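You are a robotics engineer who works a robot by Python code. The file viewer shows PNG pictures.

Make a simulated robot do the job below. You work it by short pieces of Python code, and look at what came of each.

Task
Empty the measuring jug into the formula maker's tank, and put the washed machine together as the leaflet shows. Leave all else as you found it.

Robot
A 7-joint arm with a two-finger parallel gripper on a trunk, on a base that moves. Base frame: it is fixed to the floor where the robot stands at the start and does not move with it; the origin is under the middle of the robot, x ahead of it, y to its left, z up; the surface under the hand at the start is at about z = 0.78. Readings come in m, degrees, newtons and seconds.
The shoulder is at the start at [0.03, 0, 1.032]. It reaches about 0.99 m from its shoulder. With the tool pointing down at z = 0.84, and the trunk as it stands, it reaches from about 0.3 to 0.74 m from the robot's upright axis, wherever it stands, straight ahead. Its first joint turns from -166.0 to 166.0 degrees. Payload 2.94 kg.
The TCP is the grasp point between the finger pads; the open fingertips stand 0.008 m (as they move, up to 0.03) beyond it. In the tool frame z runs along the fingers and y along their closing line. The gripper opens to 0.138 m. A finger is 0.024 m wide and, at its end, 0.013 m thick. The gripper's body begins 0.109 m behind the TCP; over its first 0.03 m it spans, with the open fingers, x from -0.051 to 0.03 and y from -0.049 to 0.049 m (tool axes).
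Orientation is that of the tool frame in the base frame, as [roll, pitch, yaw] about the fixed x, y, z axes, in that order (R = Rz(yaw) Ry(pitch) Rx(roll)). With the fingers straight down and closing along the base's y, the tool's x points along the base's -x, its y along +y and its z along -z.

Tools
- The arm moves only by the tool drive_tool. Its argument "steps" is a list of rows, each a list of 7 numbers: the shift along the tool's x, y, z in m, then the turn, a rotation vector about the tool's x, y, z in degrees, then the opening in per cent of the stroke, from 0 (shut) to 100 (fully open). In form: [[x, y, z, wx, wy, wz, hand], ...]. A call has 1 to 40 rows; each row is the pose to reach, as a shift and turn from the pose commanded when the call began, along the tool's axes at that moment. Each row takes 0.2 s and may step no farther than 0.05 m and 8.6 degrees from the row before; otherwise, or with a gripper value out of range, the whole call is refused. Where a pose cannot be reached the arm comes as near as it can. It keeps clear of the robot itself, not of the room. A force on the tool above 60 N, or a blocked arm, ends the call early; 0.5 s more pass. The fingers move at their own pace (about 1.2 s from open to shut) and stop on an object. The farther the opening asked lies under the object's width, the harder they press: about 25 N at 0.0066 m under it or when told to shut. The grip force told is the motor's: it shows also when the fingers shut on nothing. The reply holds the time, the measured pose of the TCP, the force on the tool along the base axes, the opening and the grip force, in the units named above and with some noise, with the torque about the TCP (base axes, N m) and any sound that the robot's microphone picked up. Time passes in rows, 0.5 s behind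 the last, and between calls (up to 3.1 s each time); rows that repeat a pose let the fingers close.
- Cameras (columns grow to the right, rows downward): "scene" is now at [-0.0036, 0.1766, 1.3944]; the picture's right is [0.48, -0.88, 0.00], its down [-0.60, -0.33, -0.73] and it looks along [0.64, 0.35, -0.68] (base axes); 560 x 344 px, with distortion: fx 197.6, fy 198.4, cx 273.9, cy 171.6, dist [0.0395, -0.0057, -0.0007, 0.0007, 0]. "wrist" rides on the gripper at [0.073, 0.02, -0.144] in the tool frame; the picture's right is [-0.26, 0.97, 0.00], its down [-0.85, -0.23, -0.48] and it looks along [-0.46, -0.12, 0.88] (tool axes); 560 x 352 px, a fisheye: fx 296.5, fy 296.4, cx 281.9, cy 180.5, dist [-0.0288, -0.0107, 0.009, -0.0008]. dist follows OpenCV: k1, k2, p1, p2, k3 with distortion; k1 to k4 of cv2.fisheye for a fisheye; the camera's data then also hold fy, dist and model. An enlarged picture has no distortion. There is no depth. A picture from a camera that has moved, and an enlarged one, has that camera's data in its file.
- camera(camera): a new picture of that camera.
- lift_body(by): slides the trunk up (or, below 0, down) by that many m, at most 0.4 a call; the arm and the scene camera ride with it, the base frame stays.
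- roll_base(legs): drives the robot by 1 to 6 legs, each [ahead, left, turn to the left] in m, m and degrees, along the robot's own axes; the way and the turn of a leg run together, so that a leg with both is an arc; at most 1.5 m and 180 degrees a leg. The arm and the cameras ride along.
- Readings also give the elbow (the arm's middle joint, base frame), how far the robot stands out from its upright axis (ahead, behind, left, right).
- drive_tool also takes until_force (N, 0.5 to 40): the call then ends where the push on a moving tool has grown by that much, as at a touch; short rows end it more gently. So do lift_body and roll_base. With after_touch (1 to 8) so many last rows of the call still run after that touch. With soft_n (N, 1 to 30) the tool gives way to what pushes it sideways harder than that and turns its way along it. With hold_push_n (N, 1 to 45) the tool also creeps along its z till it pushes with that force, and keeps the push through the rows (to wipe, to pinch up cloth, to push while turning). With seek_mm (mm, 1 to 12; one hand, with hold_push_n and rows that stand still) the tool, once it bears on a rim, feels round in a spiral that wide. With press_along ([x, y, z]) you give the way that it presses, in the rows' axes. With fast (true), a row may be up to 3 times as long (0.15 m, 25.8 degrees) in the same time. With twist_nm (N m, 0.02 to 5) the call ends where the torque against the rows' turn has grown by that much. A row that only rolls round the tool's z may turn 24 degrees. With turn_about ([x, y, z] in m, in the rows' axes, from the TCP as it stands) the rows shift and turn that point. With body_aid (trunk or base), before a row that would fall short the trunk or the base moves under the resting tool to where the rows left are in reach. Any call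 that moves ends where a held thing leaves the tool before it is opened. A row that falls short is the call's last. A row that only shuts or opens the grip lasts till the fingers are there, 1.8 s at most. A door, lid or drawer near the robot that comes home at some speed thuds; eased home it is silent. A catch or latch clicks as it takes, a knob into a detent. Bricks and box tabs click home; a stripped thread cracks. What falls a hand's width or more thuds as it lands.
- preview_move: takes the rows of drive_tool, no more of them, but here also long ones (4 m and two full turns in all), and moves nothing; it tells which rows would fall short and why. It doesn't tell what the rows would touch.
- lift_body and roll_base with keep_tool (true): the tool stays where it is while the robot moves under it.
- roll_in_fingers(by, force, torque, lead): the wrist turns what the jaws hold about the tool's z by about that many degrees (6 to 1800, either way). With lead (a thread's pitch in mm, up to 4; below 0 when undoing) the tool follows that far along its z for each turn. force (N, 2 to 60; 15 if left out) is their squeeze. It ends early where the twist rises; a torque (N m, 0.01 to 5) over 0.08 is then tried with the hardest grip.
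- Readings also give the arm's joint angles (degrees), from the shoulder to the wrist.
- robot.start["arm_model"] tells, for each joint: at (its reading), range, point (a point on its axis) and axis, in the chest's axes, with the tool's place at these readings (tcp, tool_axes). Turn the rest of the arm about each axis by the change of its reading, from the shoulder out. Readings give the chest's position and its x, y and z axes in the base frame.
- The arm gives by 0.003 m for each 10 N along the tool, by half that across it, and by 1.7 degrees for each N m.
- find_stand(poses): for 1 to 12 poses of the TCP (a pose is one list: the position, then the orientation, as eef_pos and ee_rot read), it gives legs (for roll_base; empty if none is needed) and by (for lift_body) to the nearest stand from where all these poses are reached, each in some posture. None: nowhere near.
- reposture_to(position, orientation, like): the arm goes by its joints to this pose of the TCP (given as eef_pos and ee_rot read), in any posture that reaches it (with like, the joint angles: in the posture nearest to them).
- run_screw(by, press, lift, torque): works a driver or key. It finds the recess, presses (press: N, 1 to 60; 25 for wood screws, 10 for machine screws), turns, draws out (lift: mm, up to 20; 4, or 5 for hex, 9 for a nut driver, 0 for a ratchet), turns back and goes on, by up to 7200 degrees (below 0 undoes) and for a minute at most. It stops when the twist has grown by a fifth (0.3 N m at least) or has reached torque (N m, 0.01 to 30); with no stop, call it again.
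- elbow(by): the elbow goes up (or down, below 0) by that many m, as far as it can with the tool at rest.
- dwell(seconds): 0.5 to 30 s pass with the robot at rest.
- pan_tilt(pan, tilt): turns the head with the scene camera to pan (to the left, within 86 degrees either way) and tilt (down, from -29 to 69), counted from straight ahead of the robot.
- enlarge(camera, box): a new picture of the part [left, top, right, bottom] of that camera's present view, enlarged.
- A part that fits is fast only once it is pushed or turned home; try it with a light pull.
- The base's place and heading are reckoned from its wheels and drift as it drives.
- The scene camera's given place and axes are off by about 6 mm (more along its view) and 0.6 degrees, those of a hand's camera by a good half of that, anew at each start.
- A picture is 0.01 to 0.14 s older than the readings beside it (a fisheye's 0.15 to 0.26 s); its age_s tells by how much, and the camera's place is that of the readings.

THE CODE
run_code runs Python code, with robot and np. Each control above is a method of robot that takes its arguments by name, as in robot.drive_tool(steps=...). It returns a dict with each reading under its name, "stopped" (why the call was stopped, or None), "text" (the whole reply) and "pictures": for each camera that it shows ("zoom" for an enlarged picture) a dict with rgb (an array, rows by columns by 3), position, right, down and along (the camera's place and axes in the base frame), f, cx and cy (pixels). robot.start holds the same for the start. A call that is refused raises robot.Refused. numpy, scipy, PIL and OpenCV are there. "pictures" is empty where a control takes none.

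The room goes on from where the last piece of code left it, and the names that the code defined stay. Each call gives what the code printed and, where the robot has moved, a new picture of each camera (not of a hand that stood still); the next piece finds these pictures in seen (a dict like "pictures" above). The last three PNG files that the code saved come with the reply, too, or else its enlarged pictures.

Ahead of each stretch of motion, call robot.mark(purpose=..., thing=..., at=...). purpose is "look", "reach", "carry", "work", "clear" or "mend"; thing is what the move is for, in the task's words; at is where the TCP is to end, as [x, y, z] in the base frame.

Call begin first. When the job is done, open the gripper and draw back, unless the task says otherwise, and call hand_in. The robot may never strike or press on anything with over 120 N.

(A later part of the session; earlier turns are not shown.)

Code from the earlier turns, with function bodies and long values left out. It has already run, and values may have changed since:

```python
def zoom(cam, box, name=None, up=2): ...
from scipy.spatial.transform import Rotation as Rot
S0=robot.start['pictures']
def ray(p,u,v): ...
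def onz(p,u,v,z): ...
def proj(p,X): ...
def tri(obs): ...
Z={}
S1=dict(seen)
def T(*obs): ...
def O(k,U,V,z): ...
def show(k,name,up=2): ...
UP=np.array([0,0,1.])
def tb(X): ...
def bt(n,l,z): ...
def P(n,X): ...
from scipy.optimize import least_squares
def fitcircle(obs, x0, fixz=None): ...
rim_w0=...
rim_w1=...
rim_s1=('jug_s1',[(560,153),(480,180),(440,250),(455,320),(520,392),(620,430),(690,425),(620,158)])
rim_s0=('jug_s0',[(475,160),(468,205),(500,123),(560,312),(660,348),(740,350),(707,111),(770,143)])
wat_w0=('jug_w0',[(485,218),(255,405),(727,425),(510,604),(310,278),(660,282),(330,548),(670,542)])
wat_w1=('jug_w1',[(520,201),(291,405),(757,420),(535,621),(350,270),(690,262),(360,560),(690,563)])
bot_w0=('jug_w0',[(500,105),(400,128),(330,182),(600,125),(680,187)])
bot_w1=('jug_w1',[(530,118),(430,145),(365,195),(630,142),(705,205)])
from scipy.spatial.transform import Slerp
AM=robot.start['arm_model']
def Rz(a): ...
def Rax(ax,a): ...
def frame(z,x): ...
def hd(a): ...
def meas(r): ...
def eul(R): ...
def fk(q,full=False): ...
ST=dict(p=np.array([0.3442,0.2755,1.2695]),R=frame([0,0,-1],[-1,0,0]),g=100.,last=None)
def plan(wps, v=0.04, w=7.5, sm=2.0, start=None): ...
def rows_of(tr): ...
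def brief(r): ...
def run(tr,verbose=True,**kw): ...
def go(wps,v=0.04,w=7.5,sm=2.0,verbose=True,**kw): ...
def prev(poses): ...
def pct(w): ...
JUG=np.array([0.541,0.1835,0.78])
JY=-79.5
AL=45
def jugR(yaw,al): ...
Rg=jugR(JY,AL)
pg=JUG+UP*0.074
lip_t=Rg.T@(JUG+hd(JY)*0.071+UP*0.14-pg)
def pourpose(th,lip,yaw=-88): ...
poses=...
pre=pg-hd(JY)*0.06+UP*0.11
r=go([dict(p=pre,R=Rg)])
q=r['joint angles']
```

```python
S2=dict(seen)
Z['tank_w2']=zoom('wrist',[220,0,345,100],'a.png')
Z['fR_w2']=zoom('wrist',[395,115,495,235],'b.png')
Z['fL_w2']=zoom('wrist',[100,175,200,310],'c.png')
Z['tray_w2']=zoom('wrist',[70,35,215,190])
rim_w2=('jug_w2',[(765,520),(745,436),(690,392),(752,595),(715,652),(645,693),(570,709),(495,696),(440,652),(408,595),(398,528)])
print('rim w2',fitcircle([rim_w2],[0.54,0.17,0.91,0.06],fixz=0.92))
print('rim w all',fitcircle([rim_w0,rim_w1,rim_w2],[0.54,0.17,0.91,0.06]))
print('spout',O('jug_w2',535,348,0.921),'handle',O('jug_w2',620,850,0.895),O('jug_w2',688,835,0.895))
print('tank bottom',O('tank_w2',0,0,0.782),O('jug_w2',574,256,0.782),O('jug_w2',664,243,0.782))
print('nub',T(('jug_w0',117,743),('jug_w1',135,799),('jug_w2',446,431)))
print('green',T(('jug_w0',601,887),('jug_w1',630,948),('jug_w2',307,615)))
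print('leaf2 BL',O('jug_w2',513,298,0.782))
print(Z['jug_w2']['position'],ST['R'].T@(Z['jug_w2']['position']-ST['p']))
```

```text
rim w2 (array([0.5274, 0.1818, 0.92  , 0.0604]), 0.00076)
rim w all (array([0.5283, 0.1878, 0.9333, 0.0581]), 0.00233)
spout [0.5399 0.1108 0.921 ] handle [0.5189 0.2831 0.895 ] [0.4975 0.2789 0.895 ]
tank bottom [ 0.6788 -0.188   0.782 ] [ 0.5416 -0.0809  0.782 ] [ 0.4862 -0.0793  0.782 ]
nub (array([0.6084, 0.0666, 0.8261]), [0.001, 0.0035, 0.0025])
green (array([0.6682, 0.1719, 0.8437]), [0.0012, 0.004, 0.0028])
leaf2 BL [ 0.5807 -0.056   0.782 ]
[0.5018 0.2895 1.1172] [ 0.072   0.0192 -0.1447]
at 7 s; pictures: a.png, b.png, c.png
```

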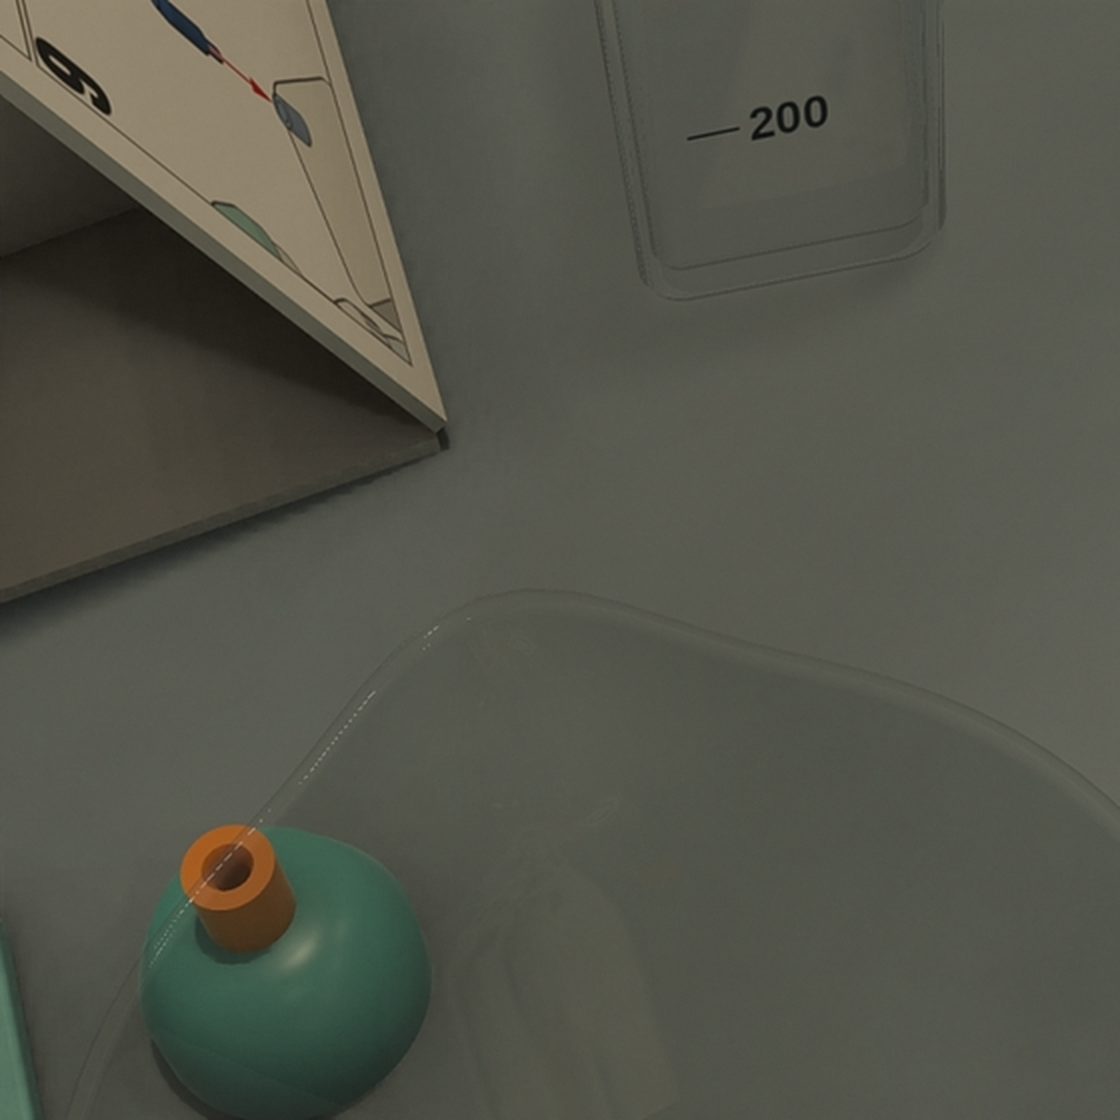

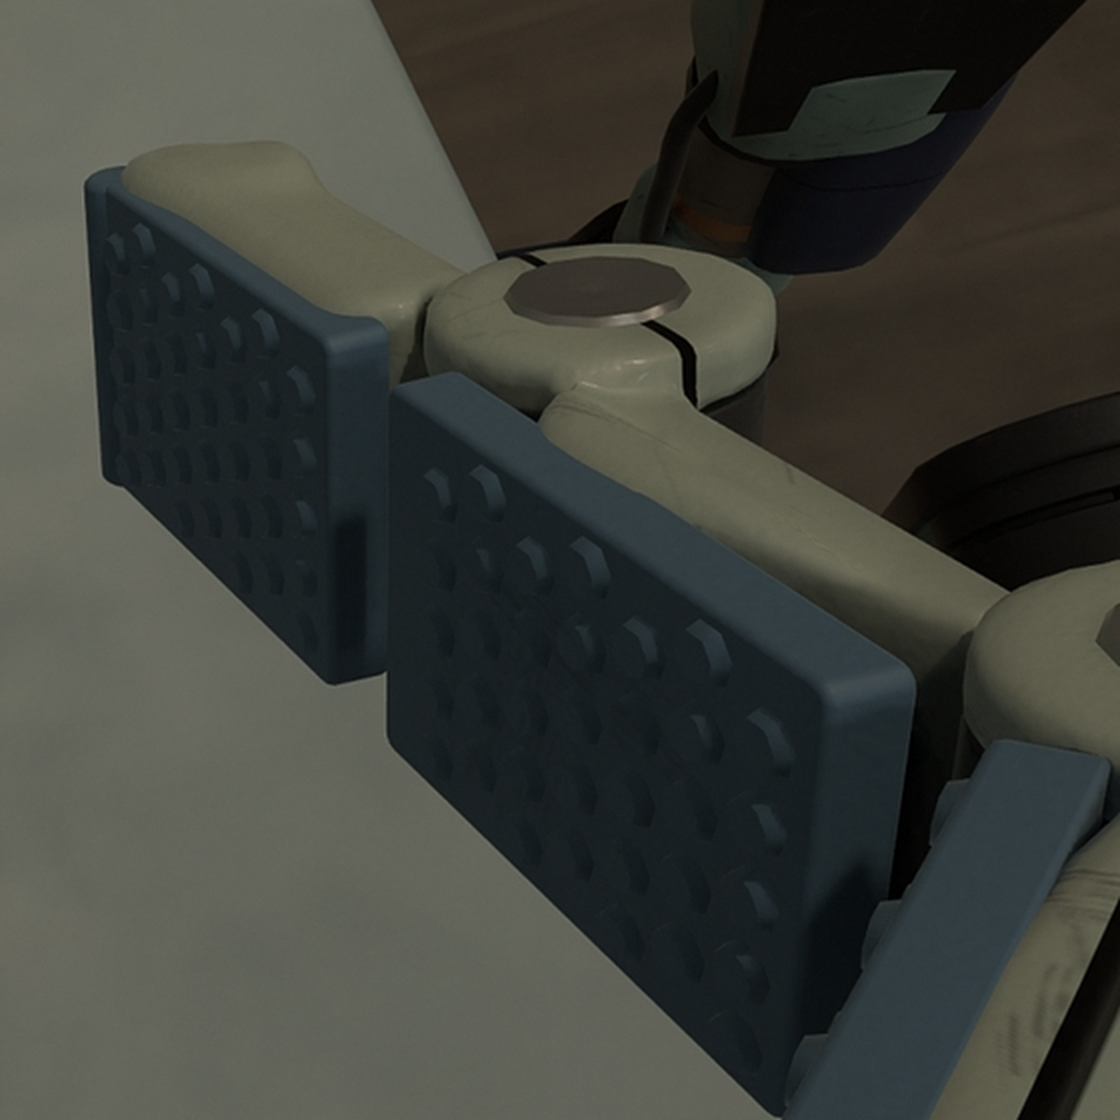

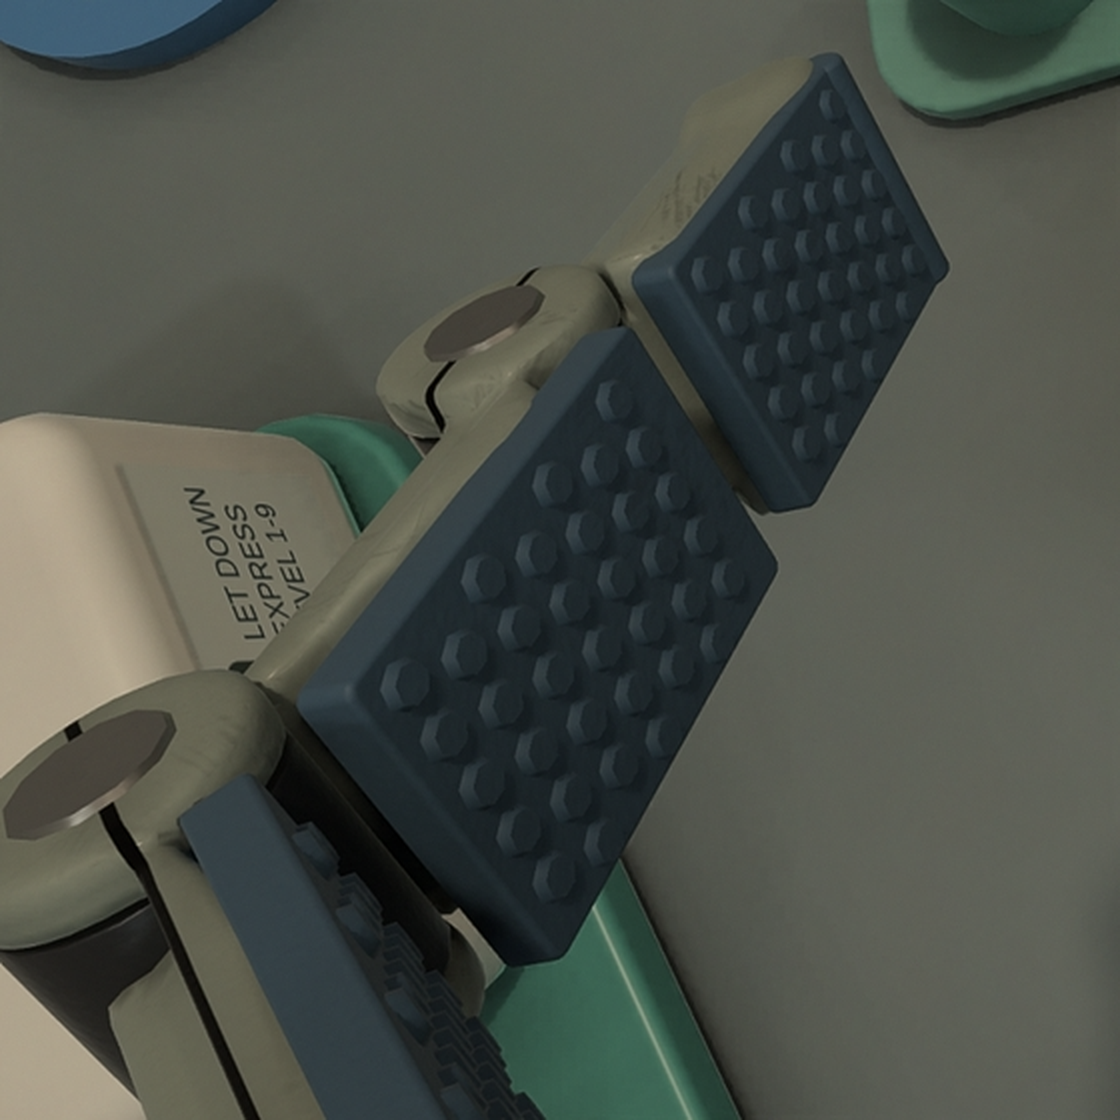

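```python
def camR(p): return np.stack([p['right'],p['down'],p['along']],1)
def orth(M): u,s,vt=np.linalg.svd(M); return u@vt
Rt0=np.diag([-1.,1,-1])
CR=orth(Rt0.T@camR(S0['wrist'])+Rt0.T@camR(S1['wrist'])); CP=np.array([0.073,0.0195,-0.144])
print(CR.T, Rot.from_matrix(Rg@CR@orth(camR(S2['wrist'])).T).as_rotvec(degrees=True))
def nrm(k,U,V): p=Z[k]; return np.array([(U/2-p['cx'])/p['f'],(V/2-p['cy'])/p['f']])
FO=[('pin',0,(597,287),(483,323)),('tip',1,(86,182),(838,56)),('tip',-1,(103,482),(949,266)),('b1',1,(328,347),(671,275)),('b1',-1,(330,684),(812,505)),
    ('d2',1,(392,388),(634,332)),('d2',-1,(388,742),(778,568)),('b2',1,(826,697),(352,692)),('b2',-1,(783,1115),(565,958))]
def fres(E,f):
    Rc=CR@Rot.from_rotvec(E[3:]).as_matrix(); pc=CP+CR@E[:3]; out=[]
    px,py,pz,w1,w2,yy,zt,zb1,zd2,zb2=f
    for n,sx,a,b in FO:
        for sy,k,uv in ((1,'fR_w2',a),(-1,'fL_w2',b)):
            X=dict(pin=(px,sy*py,pz),tip=(sx*w1,sy*yy,zt),b1=(sx*w1,sy*yy,zb1),d2=(sx*w2,sy*yy,zd2),b2=(sx*w2,sy*yy,zb2))[n]
            c=Rc.T@(np.array(X)-pc); out+=list((c[:2]/c[2]-nrm(k,*uv))/(0.001 if n=='pin' else 0.003))
    out+=[(yy-0.0695)/0.0007,(zt-0.0075)/0.001]
    return out
f0=[0.013,0.078,-0.022,0.011,0.011,0.0695,0.008,-0.02,-0.025,-0.05]
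s=least_squares(lambda x:fres(x[:6],x[6:])+list(x[:3]/0.005)+list(x[3:6]/0.007),np.r_[np.zeros(6),f0])
print('fingers only',CR@s.x[:3],np.degrees(s.x[3:6]),s.x[6:],np.std(s.fun))
show('tray_w2','a.png'); show('tray_s0','b.png'); show('tray_w0','c.png')
```

```text
[[-0.262   0.9651 -0.0002]
 [-0.8488 -0.2306 -0.4757]
 [-0.4592 -0.1244  0.8796]] [ 0.1615 -0.2102  0.2891]
fingers only [-0.0028 -0.0045  0.0013] [ 1.1908  0.005  -0.2297] [ 0.013   0.0819 -0.0303  0.0115  0.0112  0.0696  0.0074 -0.0264 -0.0332
 -0.0666] 0.8067415031356829
at 7 s; pictures: a.png, b.png, c.png
```

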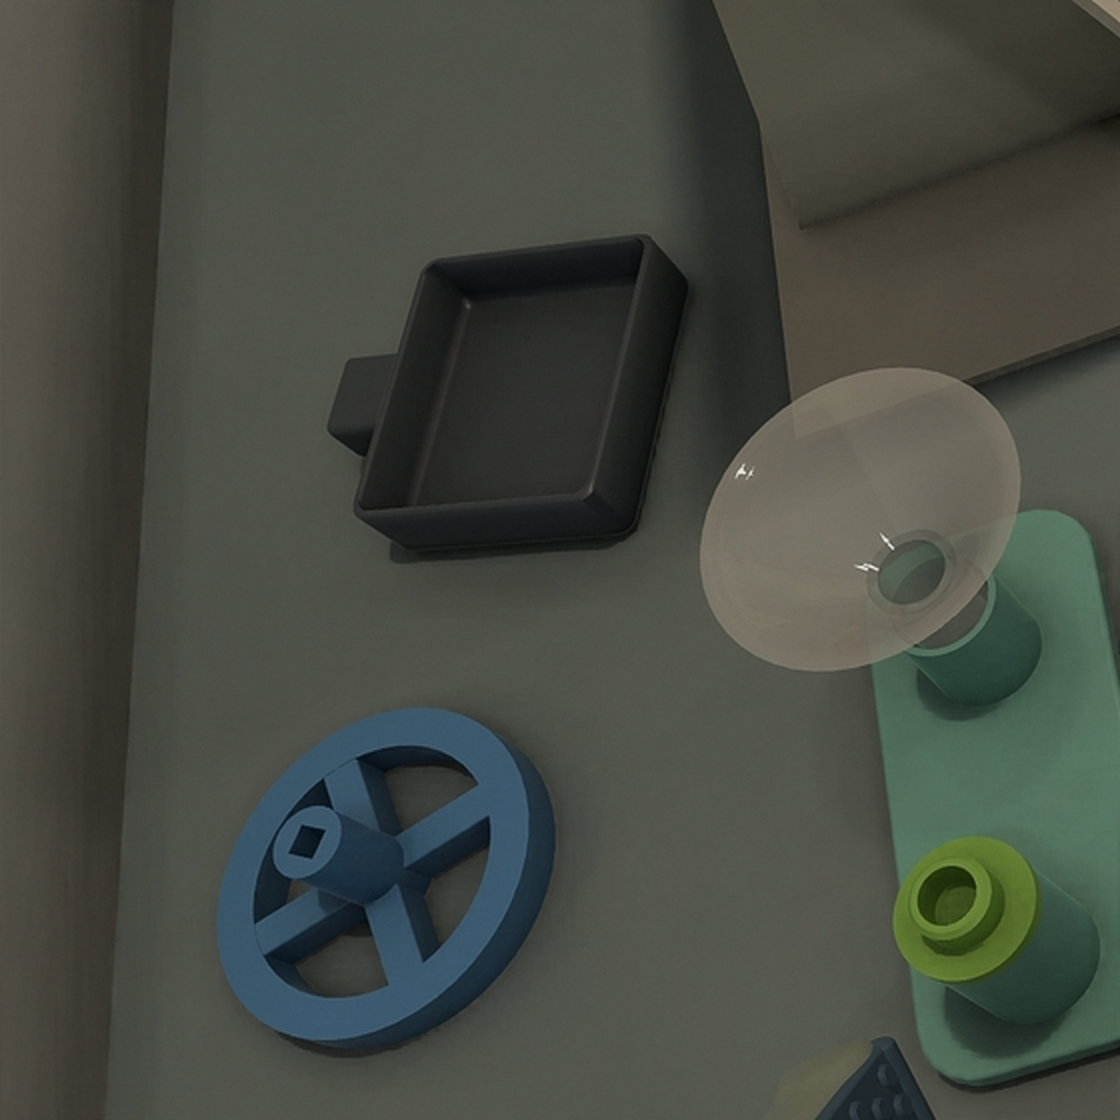

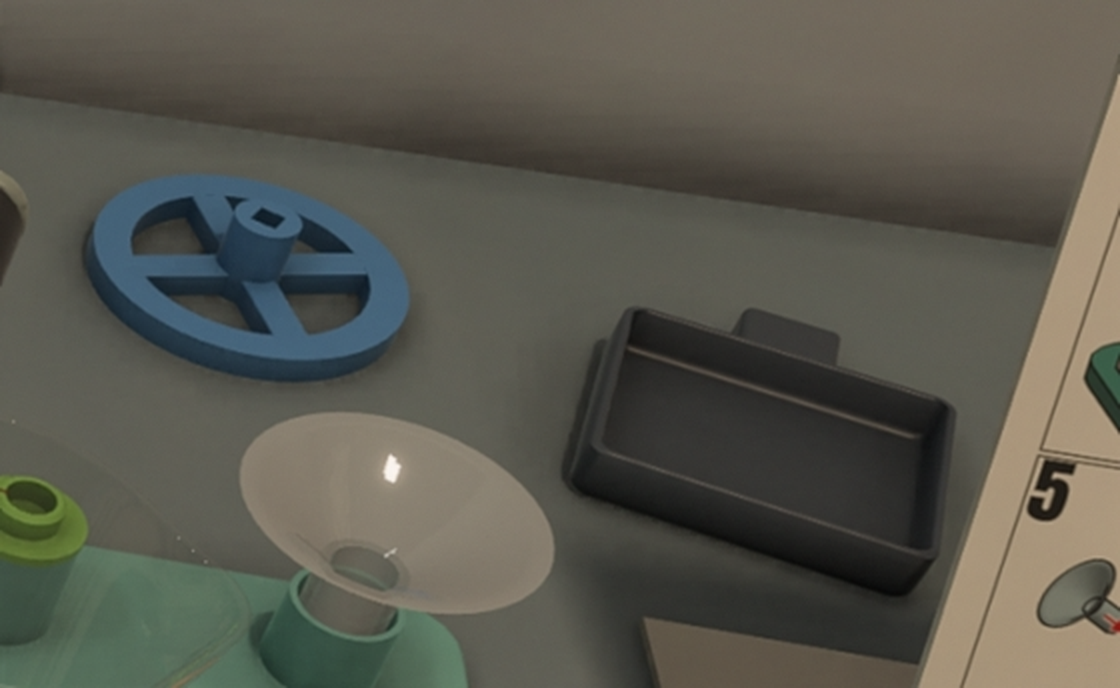

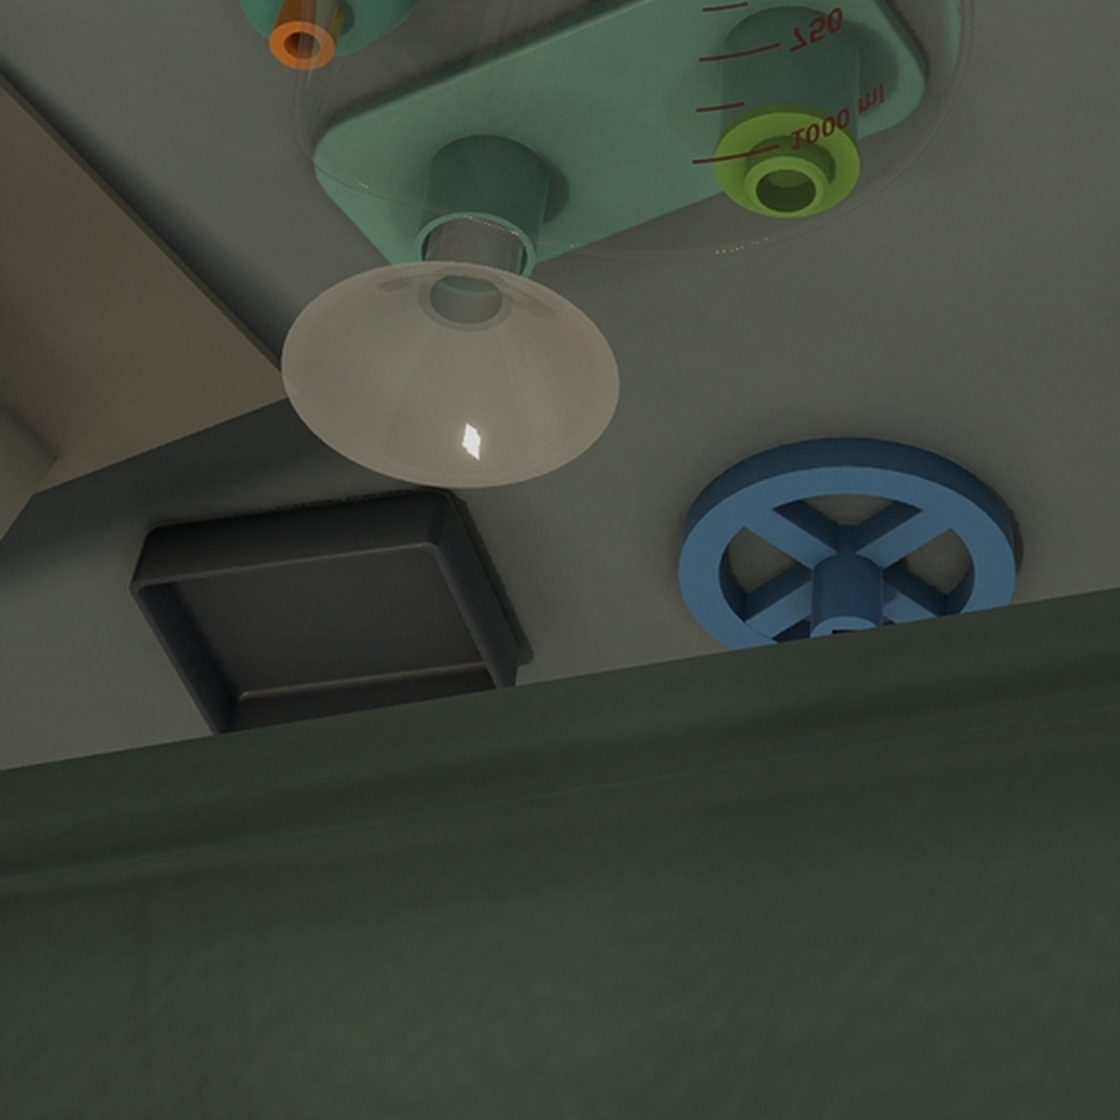

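```python
PT=dict(
nub=[('jug_s0',976,406),('jug_s1',916,424),('jug_w0',117,743),('jug_w1',135,799),('tank_w2',227,867)],
green=[('jug_s0',723,171),('jug_s1',691,182),('jug_w0',601,887),('jug_w1',630,948),('tray_w2',948,897)],
hub=[('tray_s0',268,218),('leaf2_s1',199,71),('tray_w1',872,579),('tray_w2',307,842)],
tNL=[('tray_s0',592,446),('tray_w0',432,543),('tray_w1',496,489),('tray_w2',590,497)],
tNR=[('tray_s0',933,556),('tray_w0',133,587),('tray_w1',218,535),('tray_w2',646,236)],
tFL=[('tray_s0',631,308),('tray_w1',560,668),('tray_w2',356,510)],
tFR=[('tray_s0',953,405),('tray_w1',293,706),('tray_w2',426,262)],
l2BL=[('tank_s0',110,221),('tank_s1',113,168),('tank_w2',448,424)],
l2foot=[('tray_s0',643,618),('leaf2_s1',307,207),('tray_w1',372,346),('tray_w2',795,438)],
lBR=[('leaf_s0',791,635),('leaf_s1',863,644),('lid_w0',793,338)],
cap=[('jug_s0',98,146),('jug_s1',112,138),('cap_w0',440,815)])
def vid(k): return k.split('_')[-1]
def ba(PT,extra=None,sp=0.0007,sr=0.1):
    views=sorted({vid(k) for o in PT.values() for k,_,_ in o}); names=list(PT)
    X0=np.concatenate([tri([(RAW[k],U/2,V/2) for k,U,V in PT[n]])[0] for n in names])
    x0=np.r_[np.zeros(12),f0,np.zeros(6*len(views)),X0]; o=22+6*len(views)
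    def res(x):
        Ew,Es=x[:6],x[6:12]
        out=fres(Ew,x[12:22])+list(Ew[:3]/0.004)+list(Ew[3:]/0.007)+list(Es[:3]/0.007)+list(Es[3:]/0.011)
        for i,v in enumerate(views):
            e=x[22+6*i:28+6*i]; out+=list(e[:3]/sp)+list(e[3:]/np.radians(sr))
        for j,n in enumerate(names):
            X=x[o+3*j:o+3*j+3]
            for k,U,V in PT[n]:
                i=views.index(vid(k)); E=(Ew if vid(k)[0]=='w' else Es)+x[22+6*i:28+6*i]
                R=camR(RAW[k]); c=(R@Rot.from_rotvec(E[3:]).as_matrix()).T@(X-RAW[k]['position']-R@E[:3])
                out+=list((c[:2]/c[2]-nrm(k,U,V))/0.001)
        return out
    s=least_squares(res,x0,x_scale='jac')
    cov=np.linalg.inv(s.jac.T@s.jac); sd=np.sqrt(np.diag(cov))
    print('wrist',CR@s.x[:3],np.degrees(s.x[3:6]),'sd',sd[:3],np.degrees(sd[3:6]))
    print('scene',s.x[6:9],np.degrees(s.x[9:12]),'sd',sd[6:9],np.degrees(sd[9:12]),'rms',np.std(s.fun))
    print('finger',s.x[12:22])
    for i,v in enumerate(views): print(v,s.x[22+6*i:25+6*i],np.degrees(s.x[25+6*i:28+6*i]))
    pts={n:s.x[o+3*j:o+3*j+3] for j,n in enumerate(names)}
    for n in names: print(n,pts[n])
    return s.x[:6],s.x[6:12],pts
RAW=dict(Z)
Ew,Es,pts=ba(PT)
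```

```text
wrist [-0.0016 -0.0038  0.003 ] [ 0.4116 -0.065  -0.1316] sd [0.0003 0.0006 0.0016] [0.0948 0.1062 0.0508]
scene [-0.0013  0.0045 -0.0066] [-0.2487 -0.1521 -0.0618] sd [0.0031 0.0032 0.0033] [0.2056 0.2163 0.1347] rms 0.6225735511445
finger [ 0.0131  0.0815 -0.0301  0.0114  0.0113  0.0696  0.0073 -0.026  -0.0327
 -0.0659]
s0 [-0.0001 -0.     -0.0001] [-0.008   0.0063  0.0304]
s1 [0.     0.0001 0.0001] [ 0.0017 -0.0101 -0.0319]
w0 [ 0.0001  0.0003 -0.0001] [-0.108  -0.0098 -0.0573]
w1 [ 0.     -0.0001  0.    ] [ 0.0248 -0.0476  0.0215]
w2 [ 0.0001 -0.      0.0002] [-0.0897  0.0489  0.0047]
nub [0.6127 0.0597 0.8152]
green [0.6742 0.167  0.8316]
hub [0.8856 0.125  0.8087]
tNL [0.8245 0.0132 0.7986]
tNR [ 0.8213 -0.0835  0.7985]
tFL [0.9063 0.0081 0.8006]
tFR [ 0.904  -0.0887  0.7987]
l2BL [ 0.5836 -0.0557  0.7839]
l2foot [ 0.7713 -0.0134  0.7807]
lBR [0.348  0.4717 0.7832]
cap [0.6062 0.3993 0.7979]
at 7 s; pictures: none, as the robot has not moved
```

```python
def corr(p,cam):
    E=Ew if cam[0]=='w' else Es
    R=orth(camR(p)); q=dict(p); q['position']=np.array(p['position'])+R@E[:3]
    R2=R@Rot.from_rotvec(E[3:]).as_matrix(); q['right'],q['down'],q['along']=R2.T
    return q
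def recorr():
    for k in RAW: Z[k]=corr(RAW[k],vid(k))
recorr()
POSE={}
def zm(key,box,name=None,up=2):
    cam='wrist' if vid(key)[0]=='w' else 'scene'
    RAW[key]=zoom(cam,[int(round(b)) for b in box],name,up); Z[key]=corr(RAW[key],cam); POSE[key]=(ST['p'].copy(),ST['R'].copy()); return Z[key]
print('rim w2',fitcircle([rim_w2],[0.54,0.17,0.91,0.06],fixz=0.92))
print('rim w all',fitcircle([rim_w0,rim_w1,rim_w2],[0.54,0.17,0.91,0.06]))
print('rim all',fitcircle([rim_w0,rim_w1,rim_w2,rim_s0,rim_s1],[0.54,0.17,0.91,0.06]))
print('spout',O('jug_w2',535,348,0.921),'handle',O('jug_w2',620,850,0.895),O('jug_w2',688,835,0.895))
print('spout',T(('jug_w0',128,850),('jug_w1',178,760),('jug_s0',889,268),('jug_s1',816,342),('tank_w2',520,590)))
print('tank bottom',O('tank_w2',643,290,0.78),O('tank_w2',946,235,0.78),O('tank_w2',690,300,0.78),O('tank_w2',900,262,0.78))
print('tank top BL',T(('tank_s0',380,101),('tank_s1',349,95)))
print('tank top FR',T(('tank_s0',861,363),('tank_s1',793,394),('tank_w1',246,625)))
print('tank top BR',T(('tank_s0',812,234),('tank_s1',773,258),('tank_w1',365,783)))
print('tank top FL',T(('tank_s0',390,215),('tank_s1',349,229),('tank_w1',684,501)))
print('tank bottom FR',T(('tank_s0',548,566),('tank_s1',533,564)))
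print('tank bottom FL',T(('tank_s0',172,418),('tank_s1',162,398),('tank_w1',908,240)))
print('200',T(('tank_s0',207,332),('tank_s1',194,306),('tank_w2',790,117)),'800',T(('tank_s0',338,190),('tank_s1',305,188),('jug_w2',601,9)))
```

```text
rim w2 (array([0.5311, 0.1814, 0.92  , 0.0597]), 0.00077)
rim w all (array([0.5316, 0.1828, 0.923 , 0.0592]), 0.001)
rim all (array([0.5315, 0.1829, 0.9236, 0.059 ]), 0.00094)
spout [0.5438 0.1108 0.921 ] handle [0.5226 0.2813 0.895 ] [0.5016 0.2771 0.895 ]
spout (array([0.5439, 0.1131, 0.9232]), [0.0016, 0.0009, 0.0004, 0.001, 0.001])
tank bottom [ 0.547  -0.0856  0.78  ] [ 0.4899 -0.0866  0.78  ] [ 0.5381 -0.0813  0.78  ] [ 0.4986 -0.082   0.78  ]
tank top BL (array([ 0.5451, -0.0833,  0.929 ]), [0.0001, 0.0001])
tank top FR (array([ 0.4972, -0.2089,  0.9284]), [0.0003, 0.0012, 0.0015])
tank top BR (array([ 0.5487, -0.2073,  0.928 ]), [0.0014, 0.0015, 0.0003])
tank top FL (array([ 0.4937, -0.0857,  0.9252]), [0.0007, 0.0011, 0.0012])
tank bottom FR (array([ 0.4932, -0.2053,  0.7847]), [0.0002, 0.0002])
tank bottom FL (array([ 0.4902, -0.0808,  0.7873]), [0.0005, 0.0008, 0.0004])
200 (array([ 0.5164, -0.0806,  0.8135]), [0.0003, 0.0003, 0.0001]) 800 (array([ 0.5165, -0.0796,  0.9072]), [0.0005, 0.0003, 0.0008])
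at 7 s; pictures: none, as the robot has not moved
```

```python
JUG=np.array([0.5318,0.182,0.78]); pg=JUG+UP*0.076
r=go([dict(p=[0.5208,0.241,0.955],v=0.015),dict(p=pg,v=0.022)],verbose=False)
print(brief(r))
if not r['stopped'] and np.linalg.norm(r['contact_force'])<3:
    r=run([(pg,Rg,pct(0.097))]*3)
```

```text
{'stopped': None, 'clock': 8.9, 'eef_pos': [0.5309, 0.18, 0.8555], 'ee_rot': [179.9, -45.1, -79.3], 'contact_force': [0.0, 0.2, 1.1], 'wrist_torque': [0.03, 0.04, -0.01], 'opening': 0.1379, 'finger_force': 0.2, 'joint angles': [-30.8, 73.0, 12.9, 70.3, -54.2, 74.6, -30.1], 'elbow': [0.3322, 0.1907, 1.298], 'chest position': [-0.0017, -0.0002, 1.2283], 'robot x, y, heading': [-0.0015, 0.0024, 0.1]}
clock: 10.0
eef_pos: [0.5311, 0.1802, 0.8555]
ee_rot: [179.7, -45.1, -79.1]
contact_force: [1.4, -0.1, 0.9]
mean force: [0.56, 0.36, 0.64]
wrist_torque: [0.01, 0.16, -0.04]
opening: 0.1115
finger_force: 24.7
joint angles: [-30.8, 73.1, 13.0, 70.0, -54.1, 74.8, -30.4]
elbow: [0.3332, 0.1887, 1.2986]
joints allow a turn about the tool's z of: [260.0, -150.0]
trunk travel left (down, up): [-0.447, 0.007]
robot x, y, heading: [-0.0015, 0.0024, 0.1]
stands out: [0.605, 0.283, 0.425, 0.283]
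chest position: [-0.0017, -0.0001, 1.2283]
chest axes: [[1.0, 0.0, 0.0], [0.0, 1.0, 0.0], [0.0, 0.0, 1.0]]
head pan, tilt: [28.6, 43.1]
err [-0.0007 -0.0018 -0.0005] [-0.1376  0.1897  0.1877]
at 10 s; pictures: scene, wrist
```

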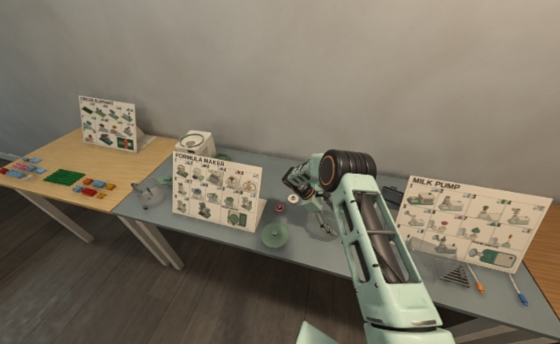

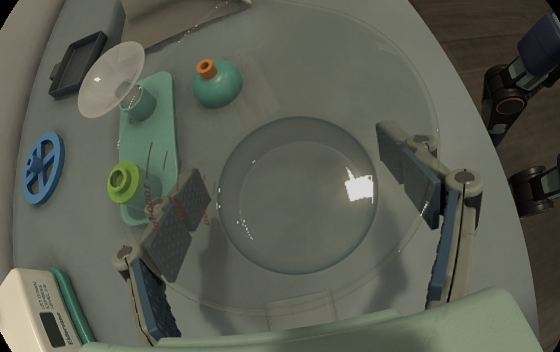

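```python
lip_t=Rg.T@(JUG+hd(JY)*0.071+UP*0.142-pg)
PY=-88.3
p40,R40=pourpose(40,np.array([0.5195,-0.110,0.980]),PY)
robot.mark(purpose="carry", thing="measuring jug", at=p40.tolist())
r=go([dict(p=pg+UP*0.05,v=0.015),dict(p=[0.522,0.06,0.955],R=jugR(-85,AL+18),v=0.025,w=3.5),dict(p=p40,R=R40,v=0.02,w=3.5)],sm=3)
print(p40)
zm('pour_w3',[120,0,440,240],'a.png')
zm('pour_s3',[340,185,500,300],'b.png')
```

```text
clock: 14.2
eef_pos: [0.5178, -0.0131, 0.9752]
ee_rot: [180.0, -5.0, -88.2]
contact_force: [-0.8, -0.7, -5.4]
wrist_torque: [-0.05, 0.04, 0.02]
opening: 0.1115
finger_force: 25.1
joint angles: [20.6, 39.6, 28.3, 104.9, -33.4, 44.2, -64.5]
elbow: [0.2709, -0.0742, 1.4872]
joints allow a turn about the tool's z of: [310.0, -130.0]
trunk travel left (down, up): [-0.447, 0.007]
robot x, y, heading: [-0.0015, 0.0024, 0.1]
stands out: [0.597, 0.283, 0.288, 0.283]
chest position: [0.0001, 0.0007, 1.2276]
chest axes: [[1.0, 0.0, -0.0005], [0.0, 1.0, 0.0001], [0.0005, -0.0001, 1.0]]
head pan, tilt: [28.6, 43.1]
err [0.0012 0.0001 0.0001] [0.  0.  0.1]
[ 0.5166 -0.0132  0.9751]
at 14 s; pictures: scene, wrist, a.png, b.png
```

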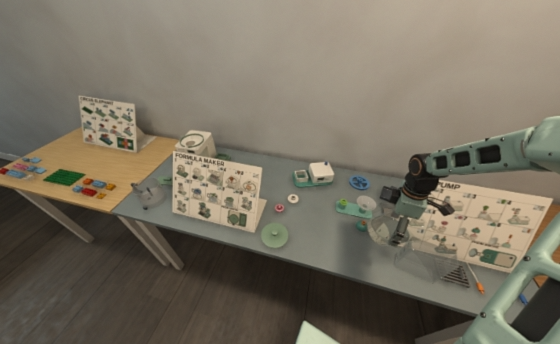

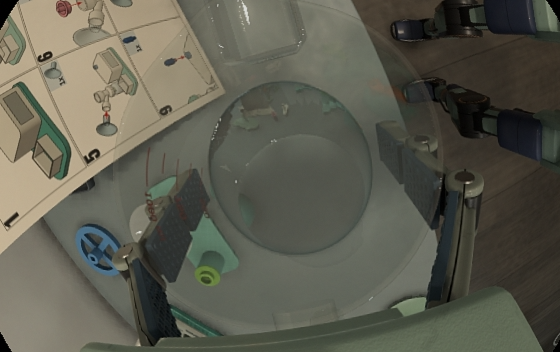

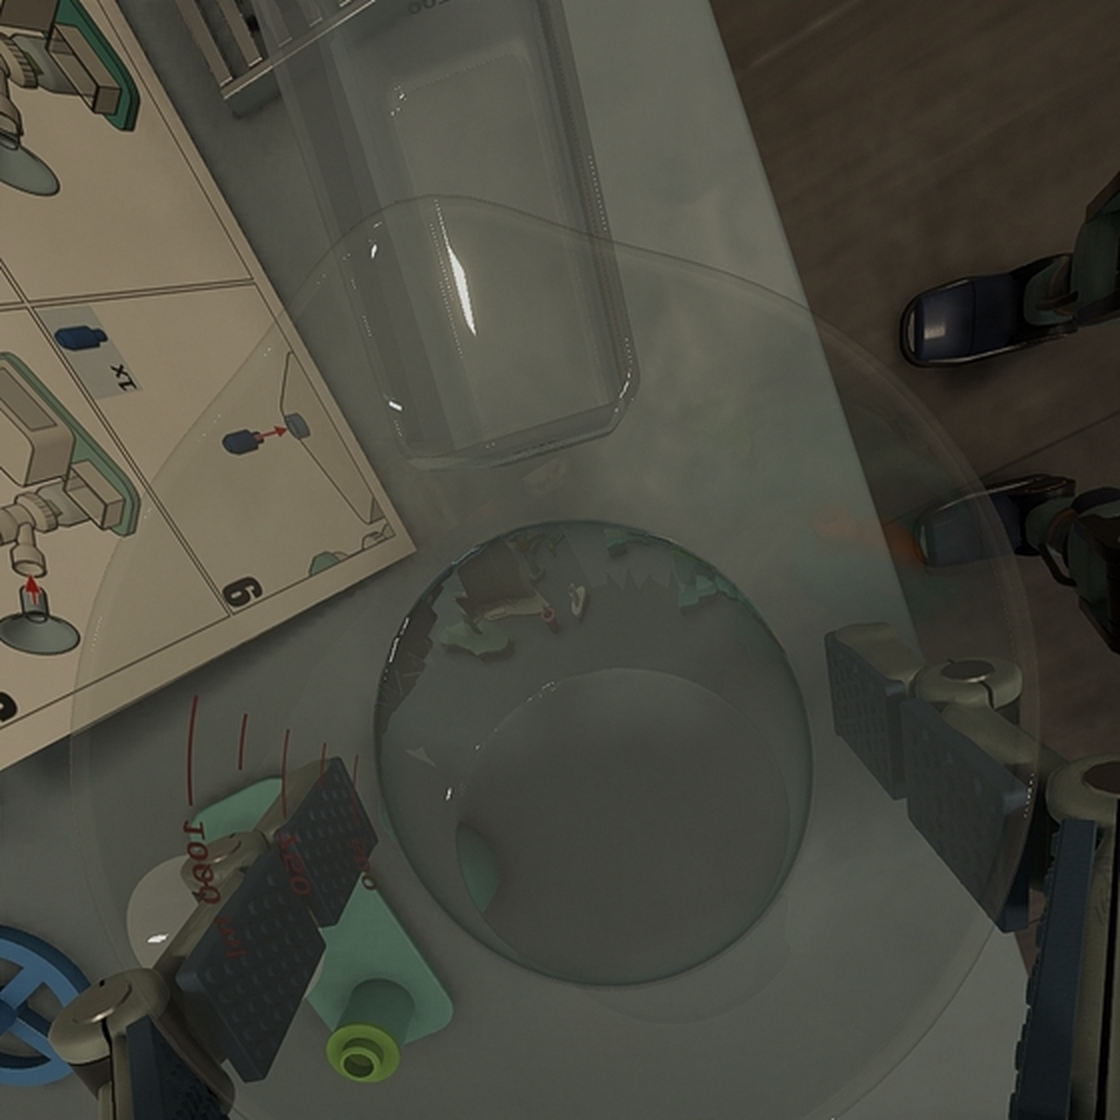

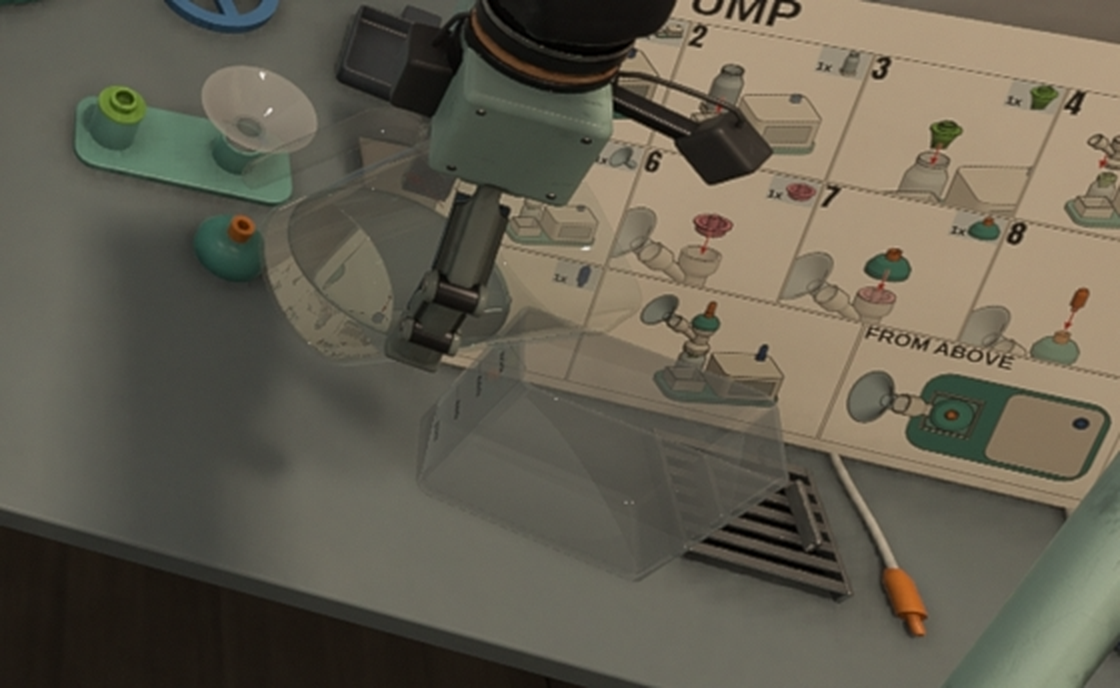

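```python
print('lip',T(('pour_w3',420,197),('pour_s3',640,300)))
print('tank rim',O('pour_w3',400,452,0.928),O('pour_w3',638,385,0.928),O('pour_w3',262,20,0.928),O('pour_w3',562,20,0.928))
def pw(th,y,z,w): p,R=pourpose(th,np.array([0.5195,y,z]),PY); return dict(p=p,R=R,w=w)
ths=np.arange(44,113,4.)
wps=[pw(t,np.interp(t,[40,65,90,112],[-0.110,-0.112,-0.122,-0.130]),np.interp(t,[40,50,65,80,112],[0.980,0.968,0.958,0.951,0.949]),2.5 if (t<=52 or t>96) else 1.2) for t in ths]
robot.mark(purpose="work", thing="measuring jug", at=wps[-1]['p'].tolist())
tr=plan(wps,sm=2); print(len(tr))
prev([(k['p'],k['R']) for k in wps])
r=run(tr[:22])
```

```text
lip (array([ 0.5183, -0.1086,  1.0004]), [0.0005, 0.0005])
tank rim [ 0.5462 -0.085   0.928 ] [ 0.4897 -0.0856  0.928 ] [ 0.5481 -0.1645  0.928 ] [ 0.4915 -0.1504  0.928 ]
50
every row is in reach
clock: 19.0
eef_pos: [0.5173, -0.0309, 1.001]
ee_rot: [-179.9, 26.5, -88.2]
contact_force: [-0.6, -0.6, -5.4]
wrist_torque: [-0.09, 0.04, 0.01]
opening: 0.1115
finger_force: 24.9
joint angles: [51.2, 50.5, 48.1, 98.9, -12.4, 50.5, -96.7]
elbow: [0.2309, -0.2143, 1.4413]
joints allow a turn about the tool's z of: [320.0, -110.0]
trunk travel left (down, up): [-0.447, 0.007]
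robot x, y, heading: [-0.0015, 0.0024, 0.1]
stands out: [0.598, 0.283, 0.288, 0.283]
chest position: [0.0001, 0.0009, 1.2276]
chest axes: [[1.0, 0.0, -0.0005], [0.0, 1.0, -0.0001], [0.0005, 0.0001, 1.0]]
head pan, tilt: [28.6, 43.1]
err [ 0.0003 -0.0015 -0.0002] [ 0.1331 -0.0855  0.0555]
at 19 s; pictures: scene, wrist
```

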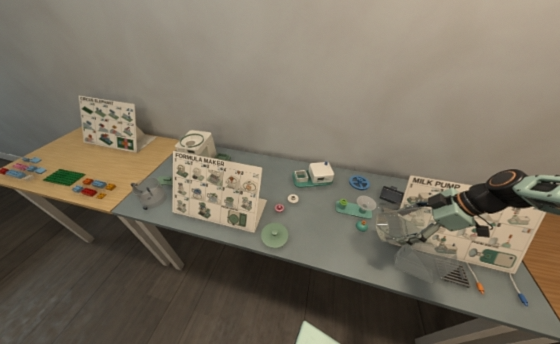

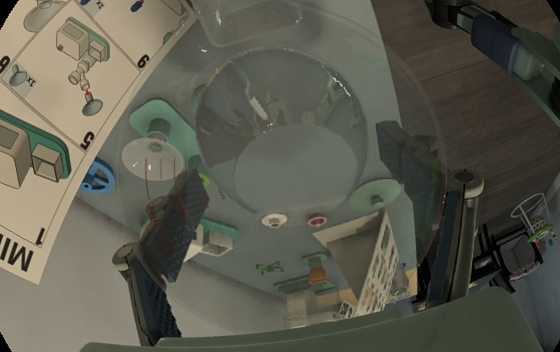

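```python
zm('pour_w4',[120,0,440,240],'a.png')
zm('pour_s4',[350,190,480,290],'b.png')
zm('fun_w4',[240,235,360,335],'c.png')
```

```text
at 20 s; pictures: a.png, b.png, c.png
```

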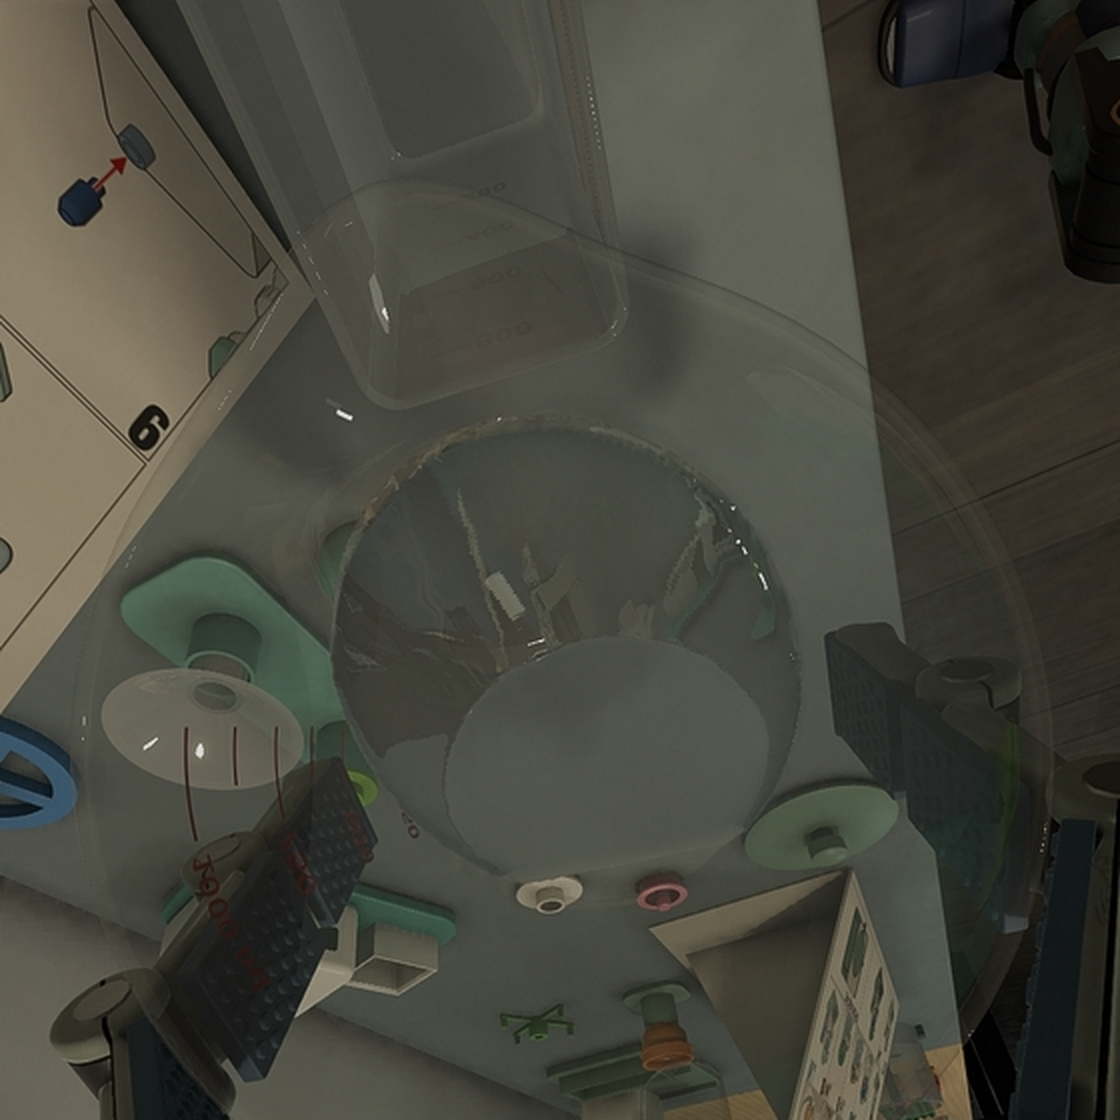

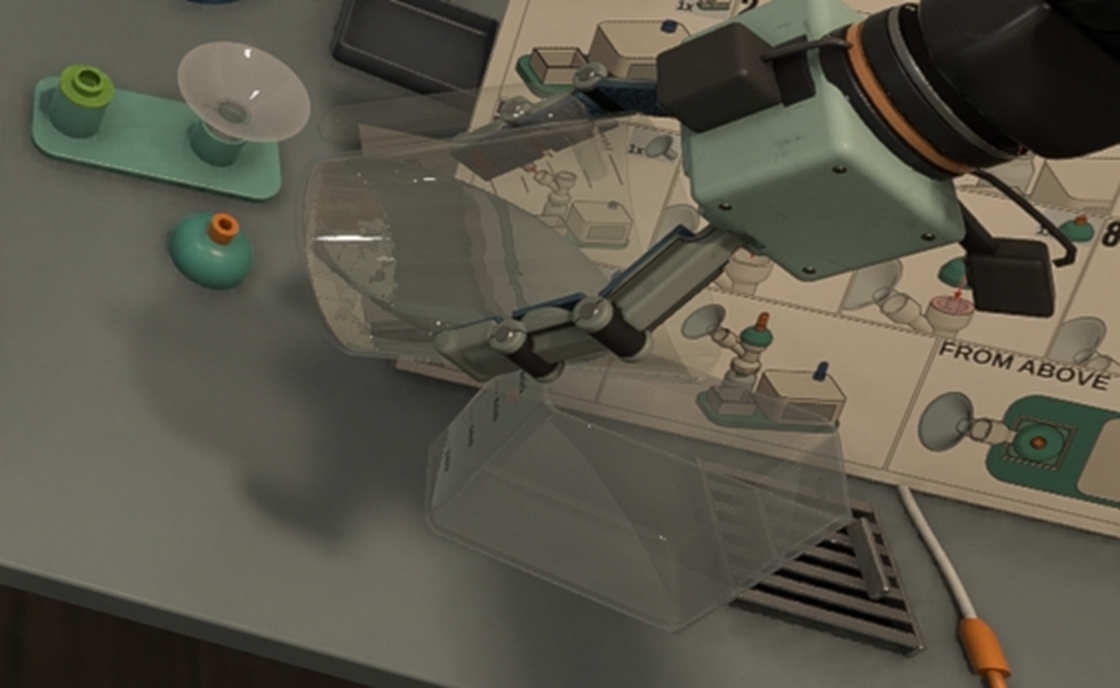

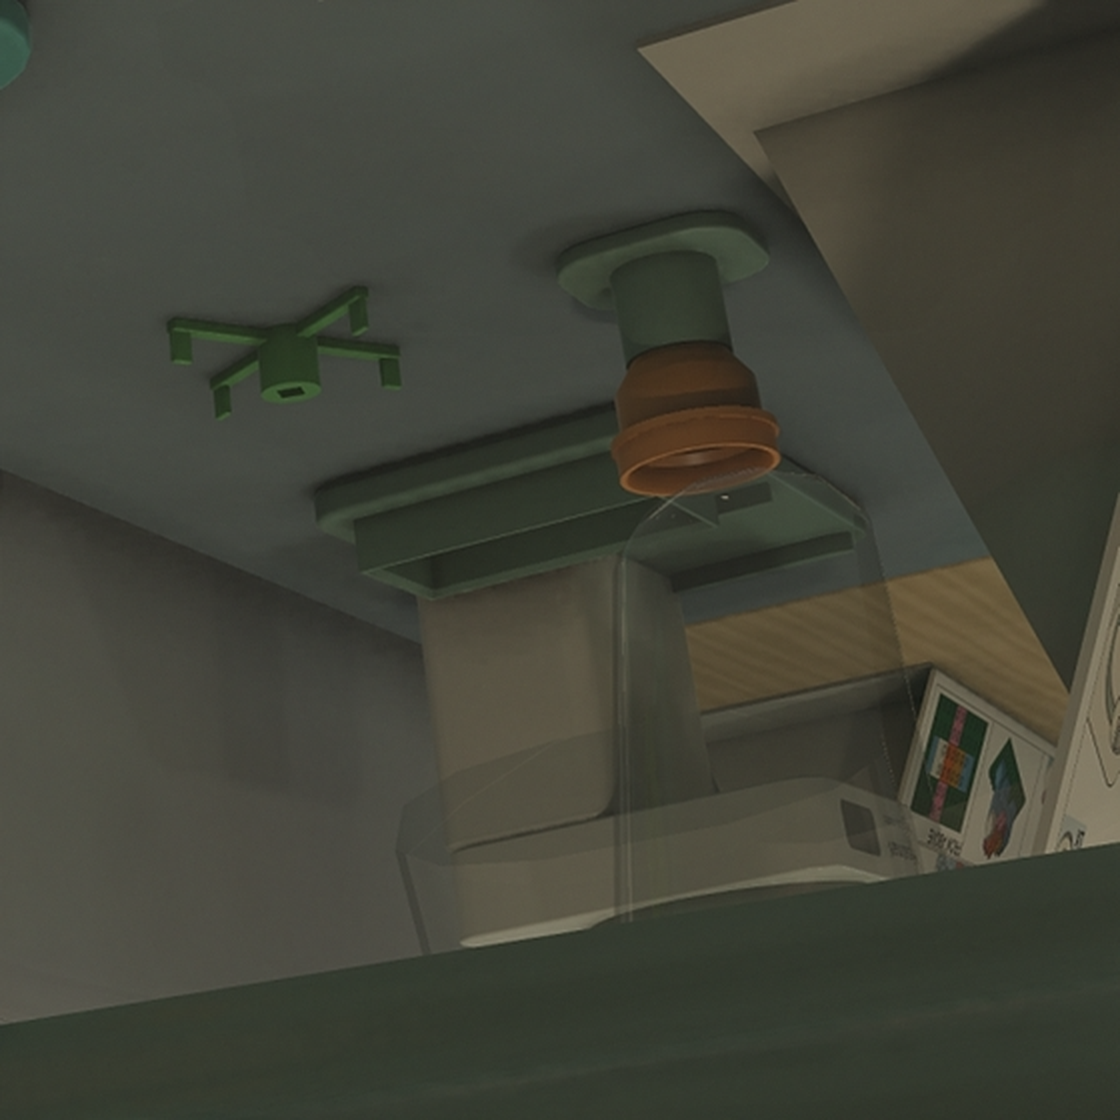

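```python
def toolcam():
    return CP+CR@Ew[:3], CR@Rot.from_rotvec(Ew[3:]).as_matrix()
def tray_(k,U,V):
    pc,Rc=toolcam(); n=nrm(k,U,V); d=Rc@np.r_[n,1]; return pc,d/np.linalg.norm(d)
def jugfit(k,rim,lip):
    def res(x):
        a=np.radians(x[3]); ax=np.array([np.cos(a),0,-np.sin(a)]); s=np.array([np.sin(a),0,np.cos(a)]); c=x[:3]; out=[]
        for U,V in rim:
            o,d=tray_(k,U,V); X=o+d*((c-o)@ax)/(d@ax); out.append(np.linalg.norm(X-c)-0.0597)
        o,d=tray_(k,*lip); X=o+d*((c-o)@ax)/(d@ax); out.append((X-c)@s-0.0712)
        out.append(0.5*((c-np.array([0,0,-0.008]))@s+0.0057))
        return out
    s=least_squares(res,[0.04,0,-0.05,55]); a=np.radians(s.x[3])
    lp=s.x[:3]+0.0712*np.array([np.sin(a),0,np.cos(a)])
    print(k,s.x,np.std(s.fun),'lip',lp,POSE[k][0]+POSE[k][1]@lp); return s.x,lp
jugfit('pour_w3',[(800,303),(930,420),(1015,570),(1040,740),(1000,930),(900,1060),(72,750),(110,560),(190,425),(100,940)],(420,196))
jf,lp=jugfit('pour_w4',[(800,315),(930,420),(1020,570),(1053,750),(1010,960),(76,750),(115,565),(185,435)],(400,178))
print(T(('pour_w4',400,178),('pour_s4',722,383)))
```

```text
pour_w3 [ 0.041  -0.0007 -0.0542 52.3057] 0.0015593577782683661 lip [ 0.0973 -0.0007 -0.0107] [ 0.5202 -0.1092  0.9942]
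pour_w4 [ 0.0351 -0.0002 -0.0583 59.3858] 0.001845309221899587 lip [ 0.0964 -0.0002 -0.022 ] [ 0.5201 -0.1255  0.9781]
(array([ 0.5135, -0.1328,  0.9751]), [0.0064, 0.0064])
at 20 s; pictures: none, as the robot has not moved
```

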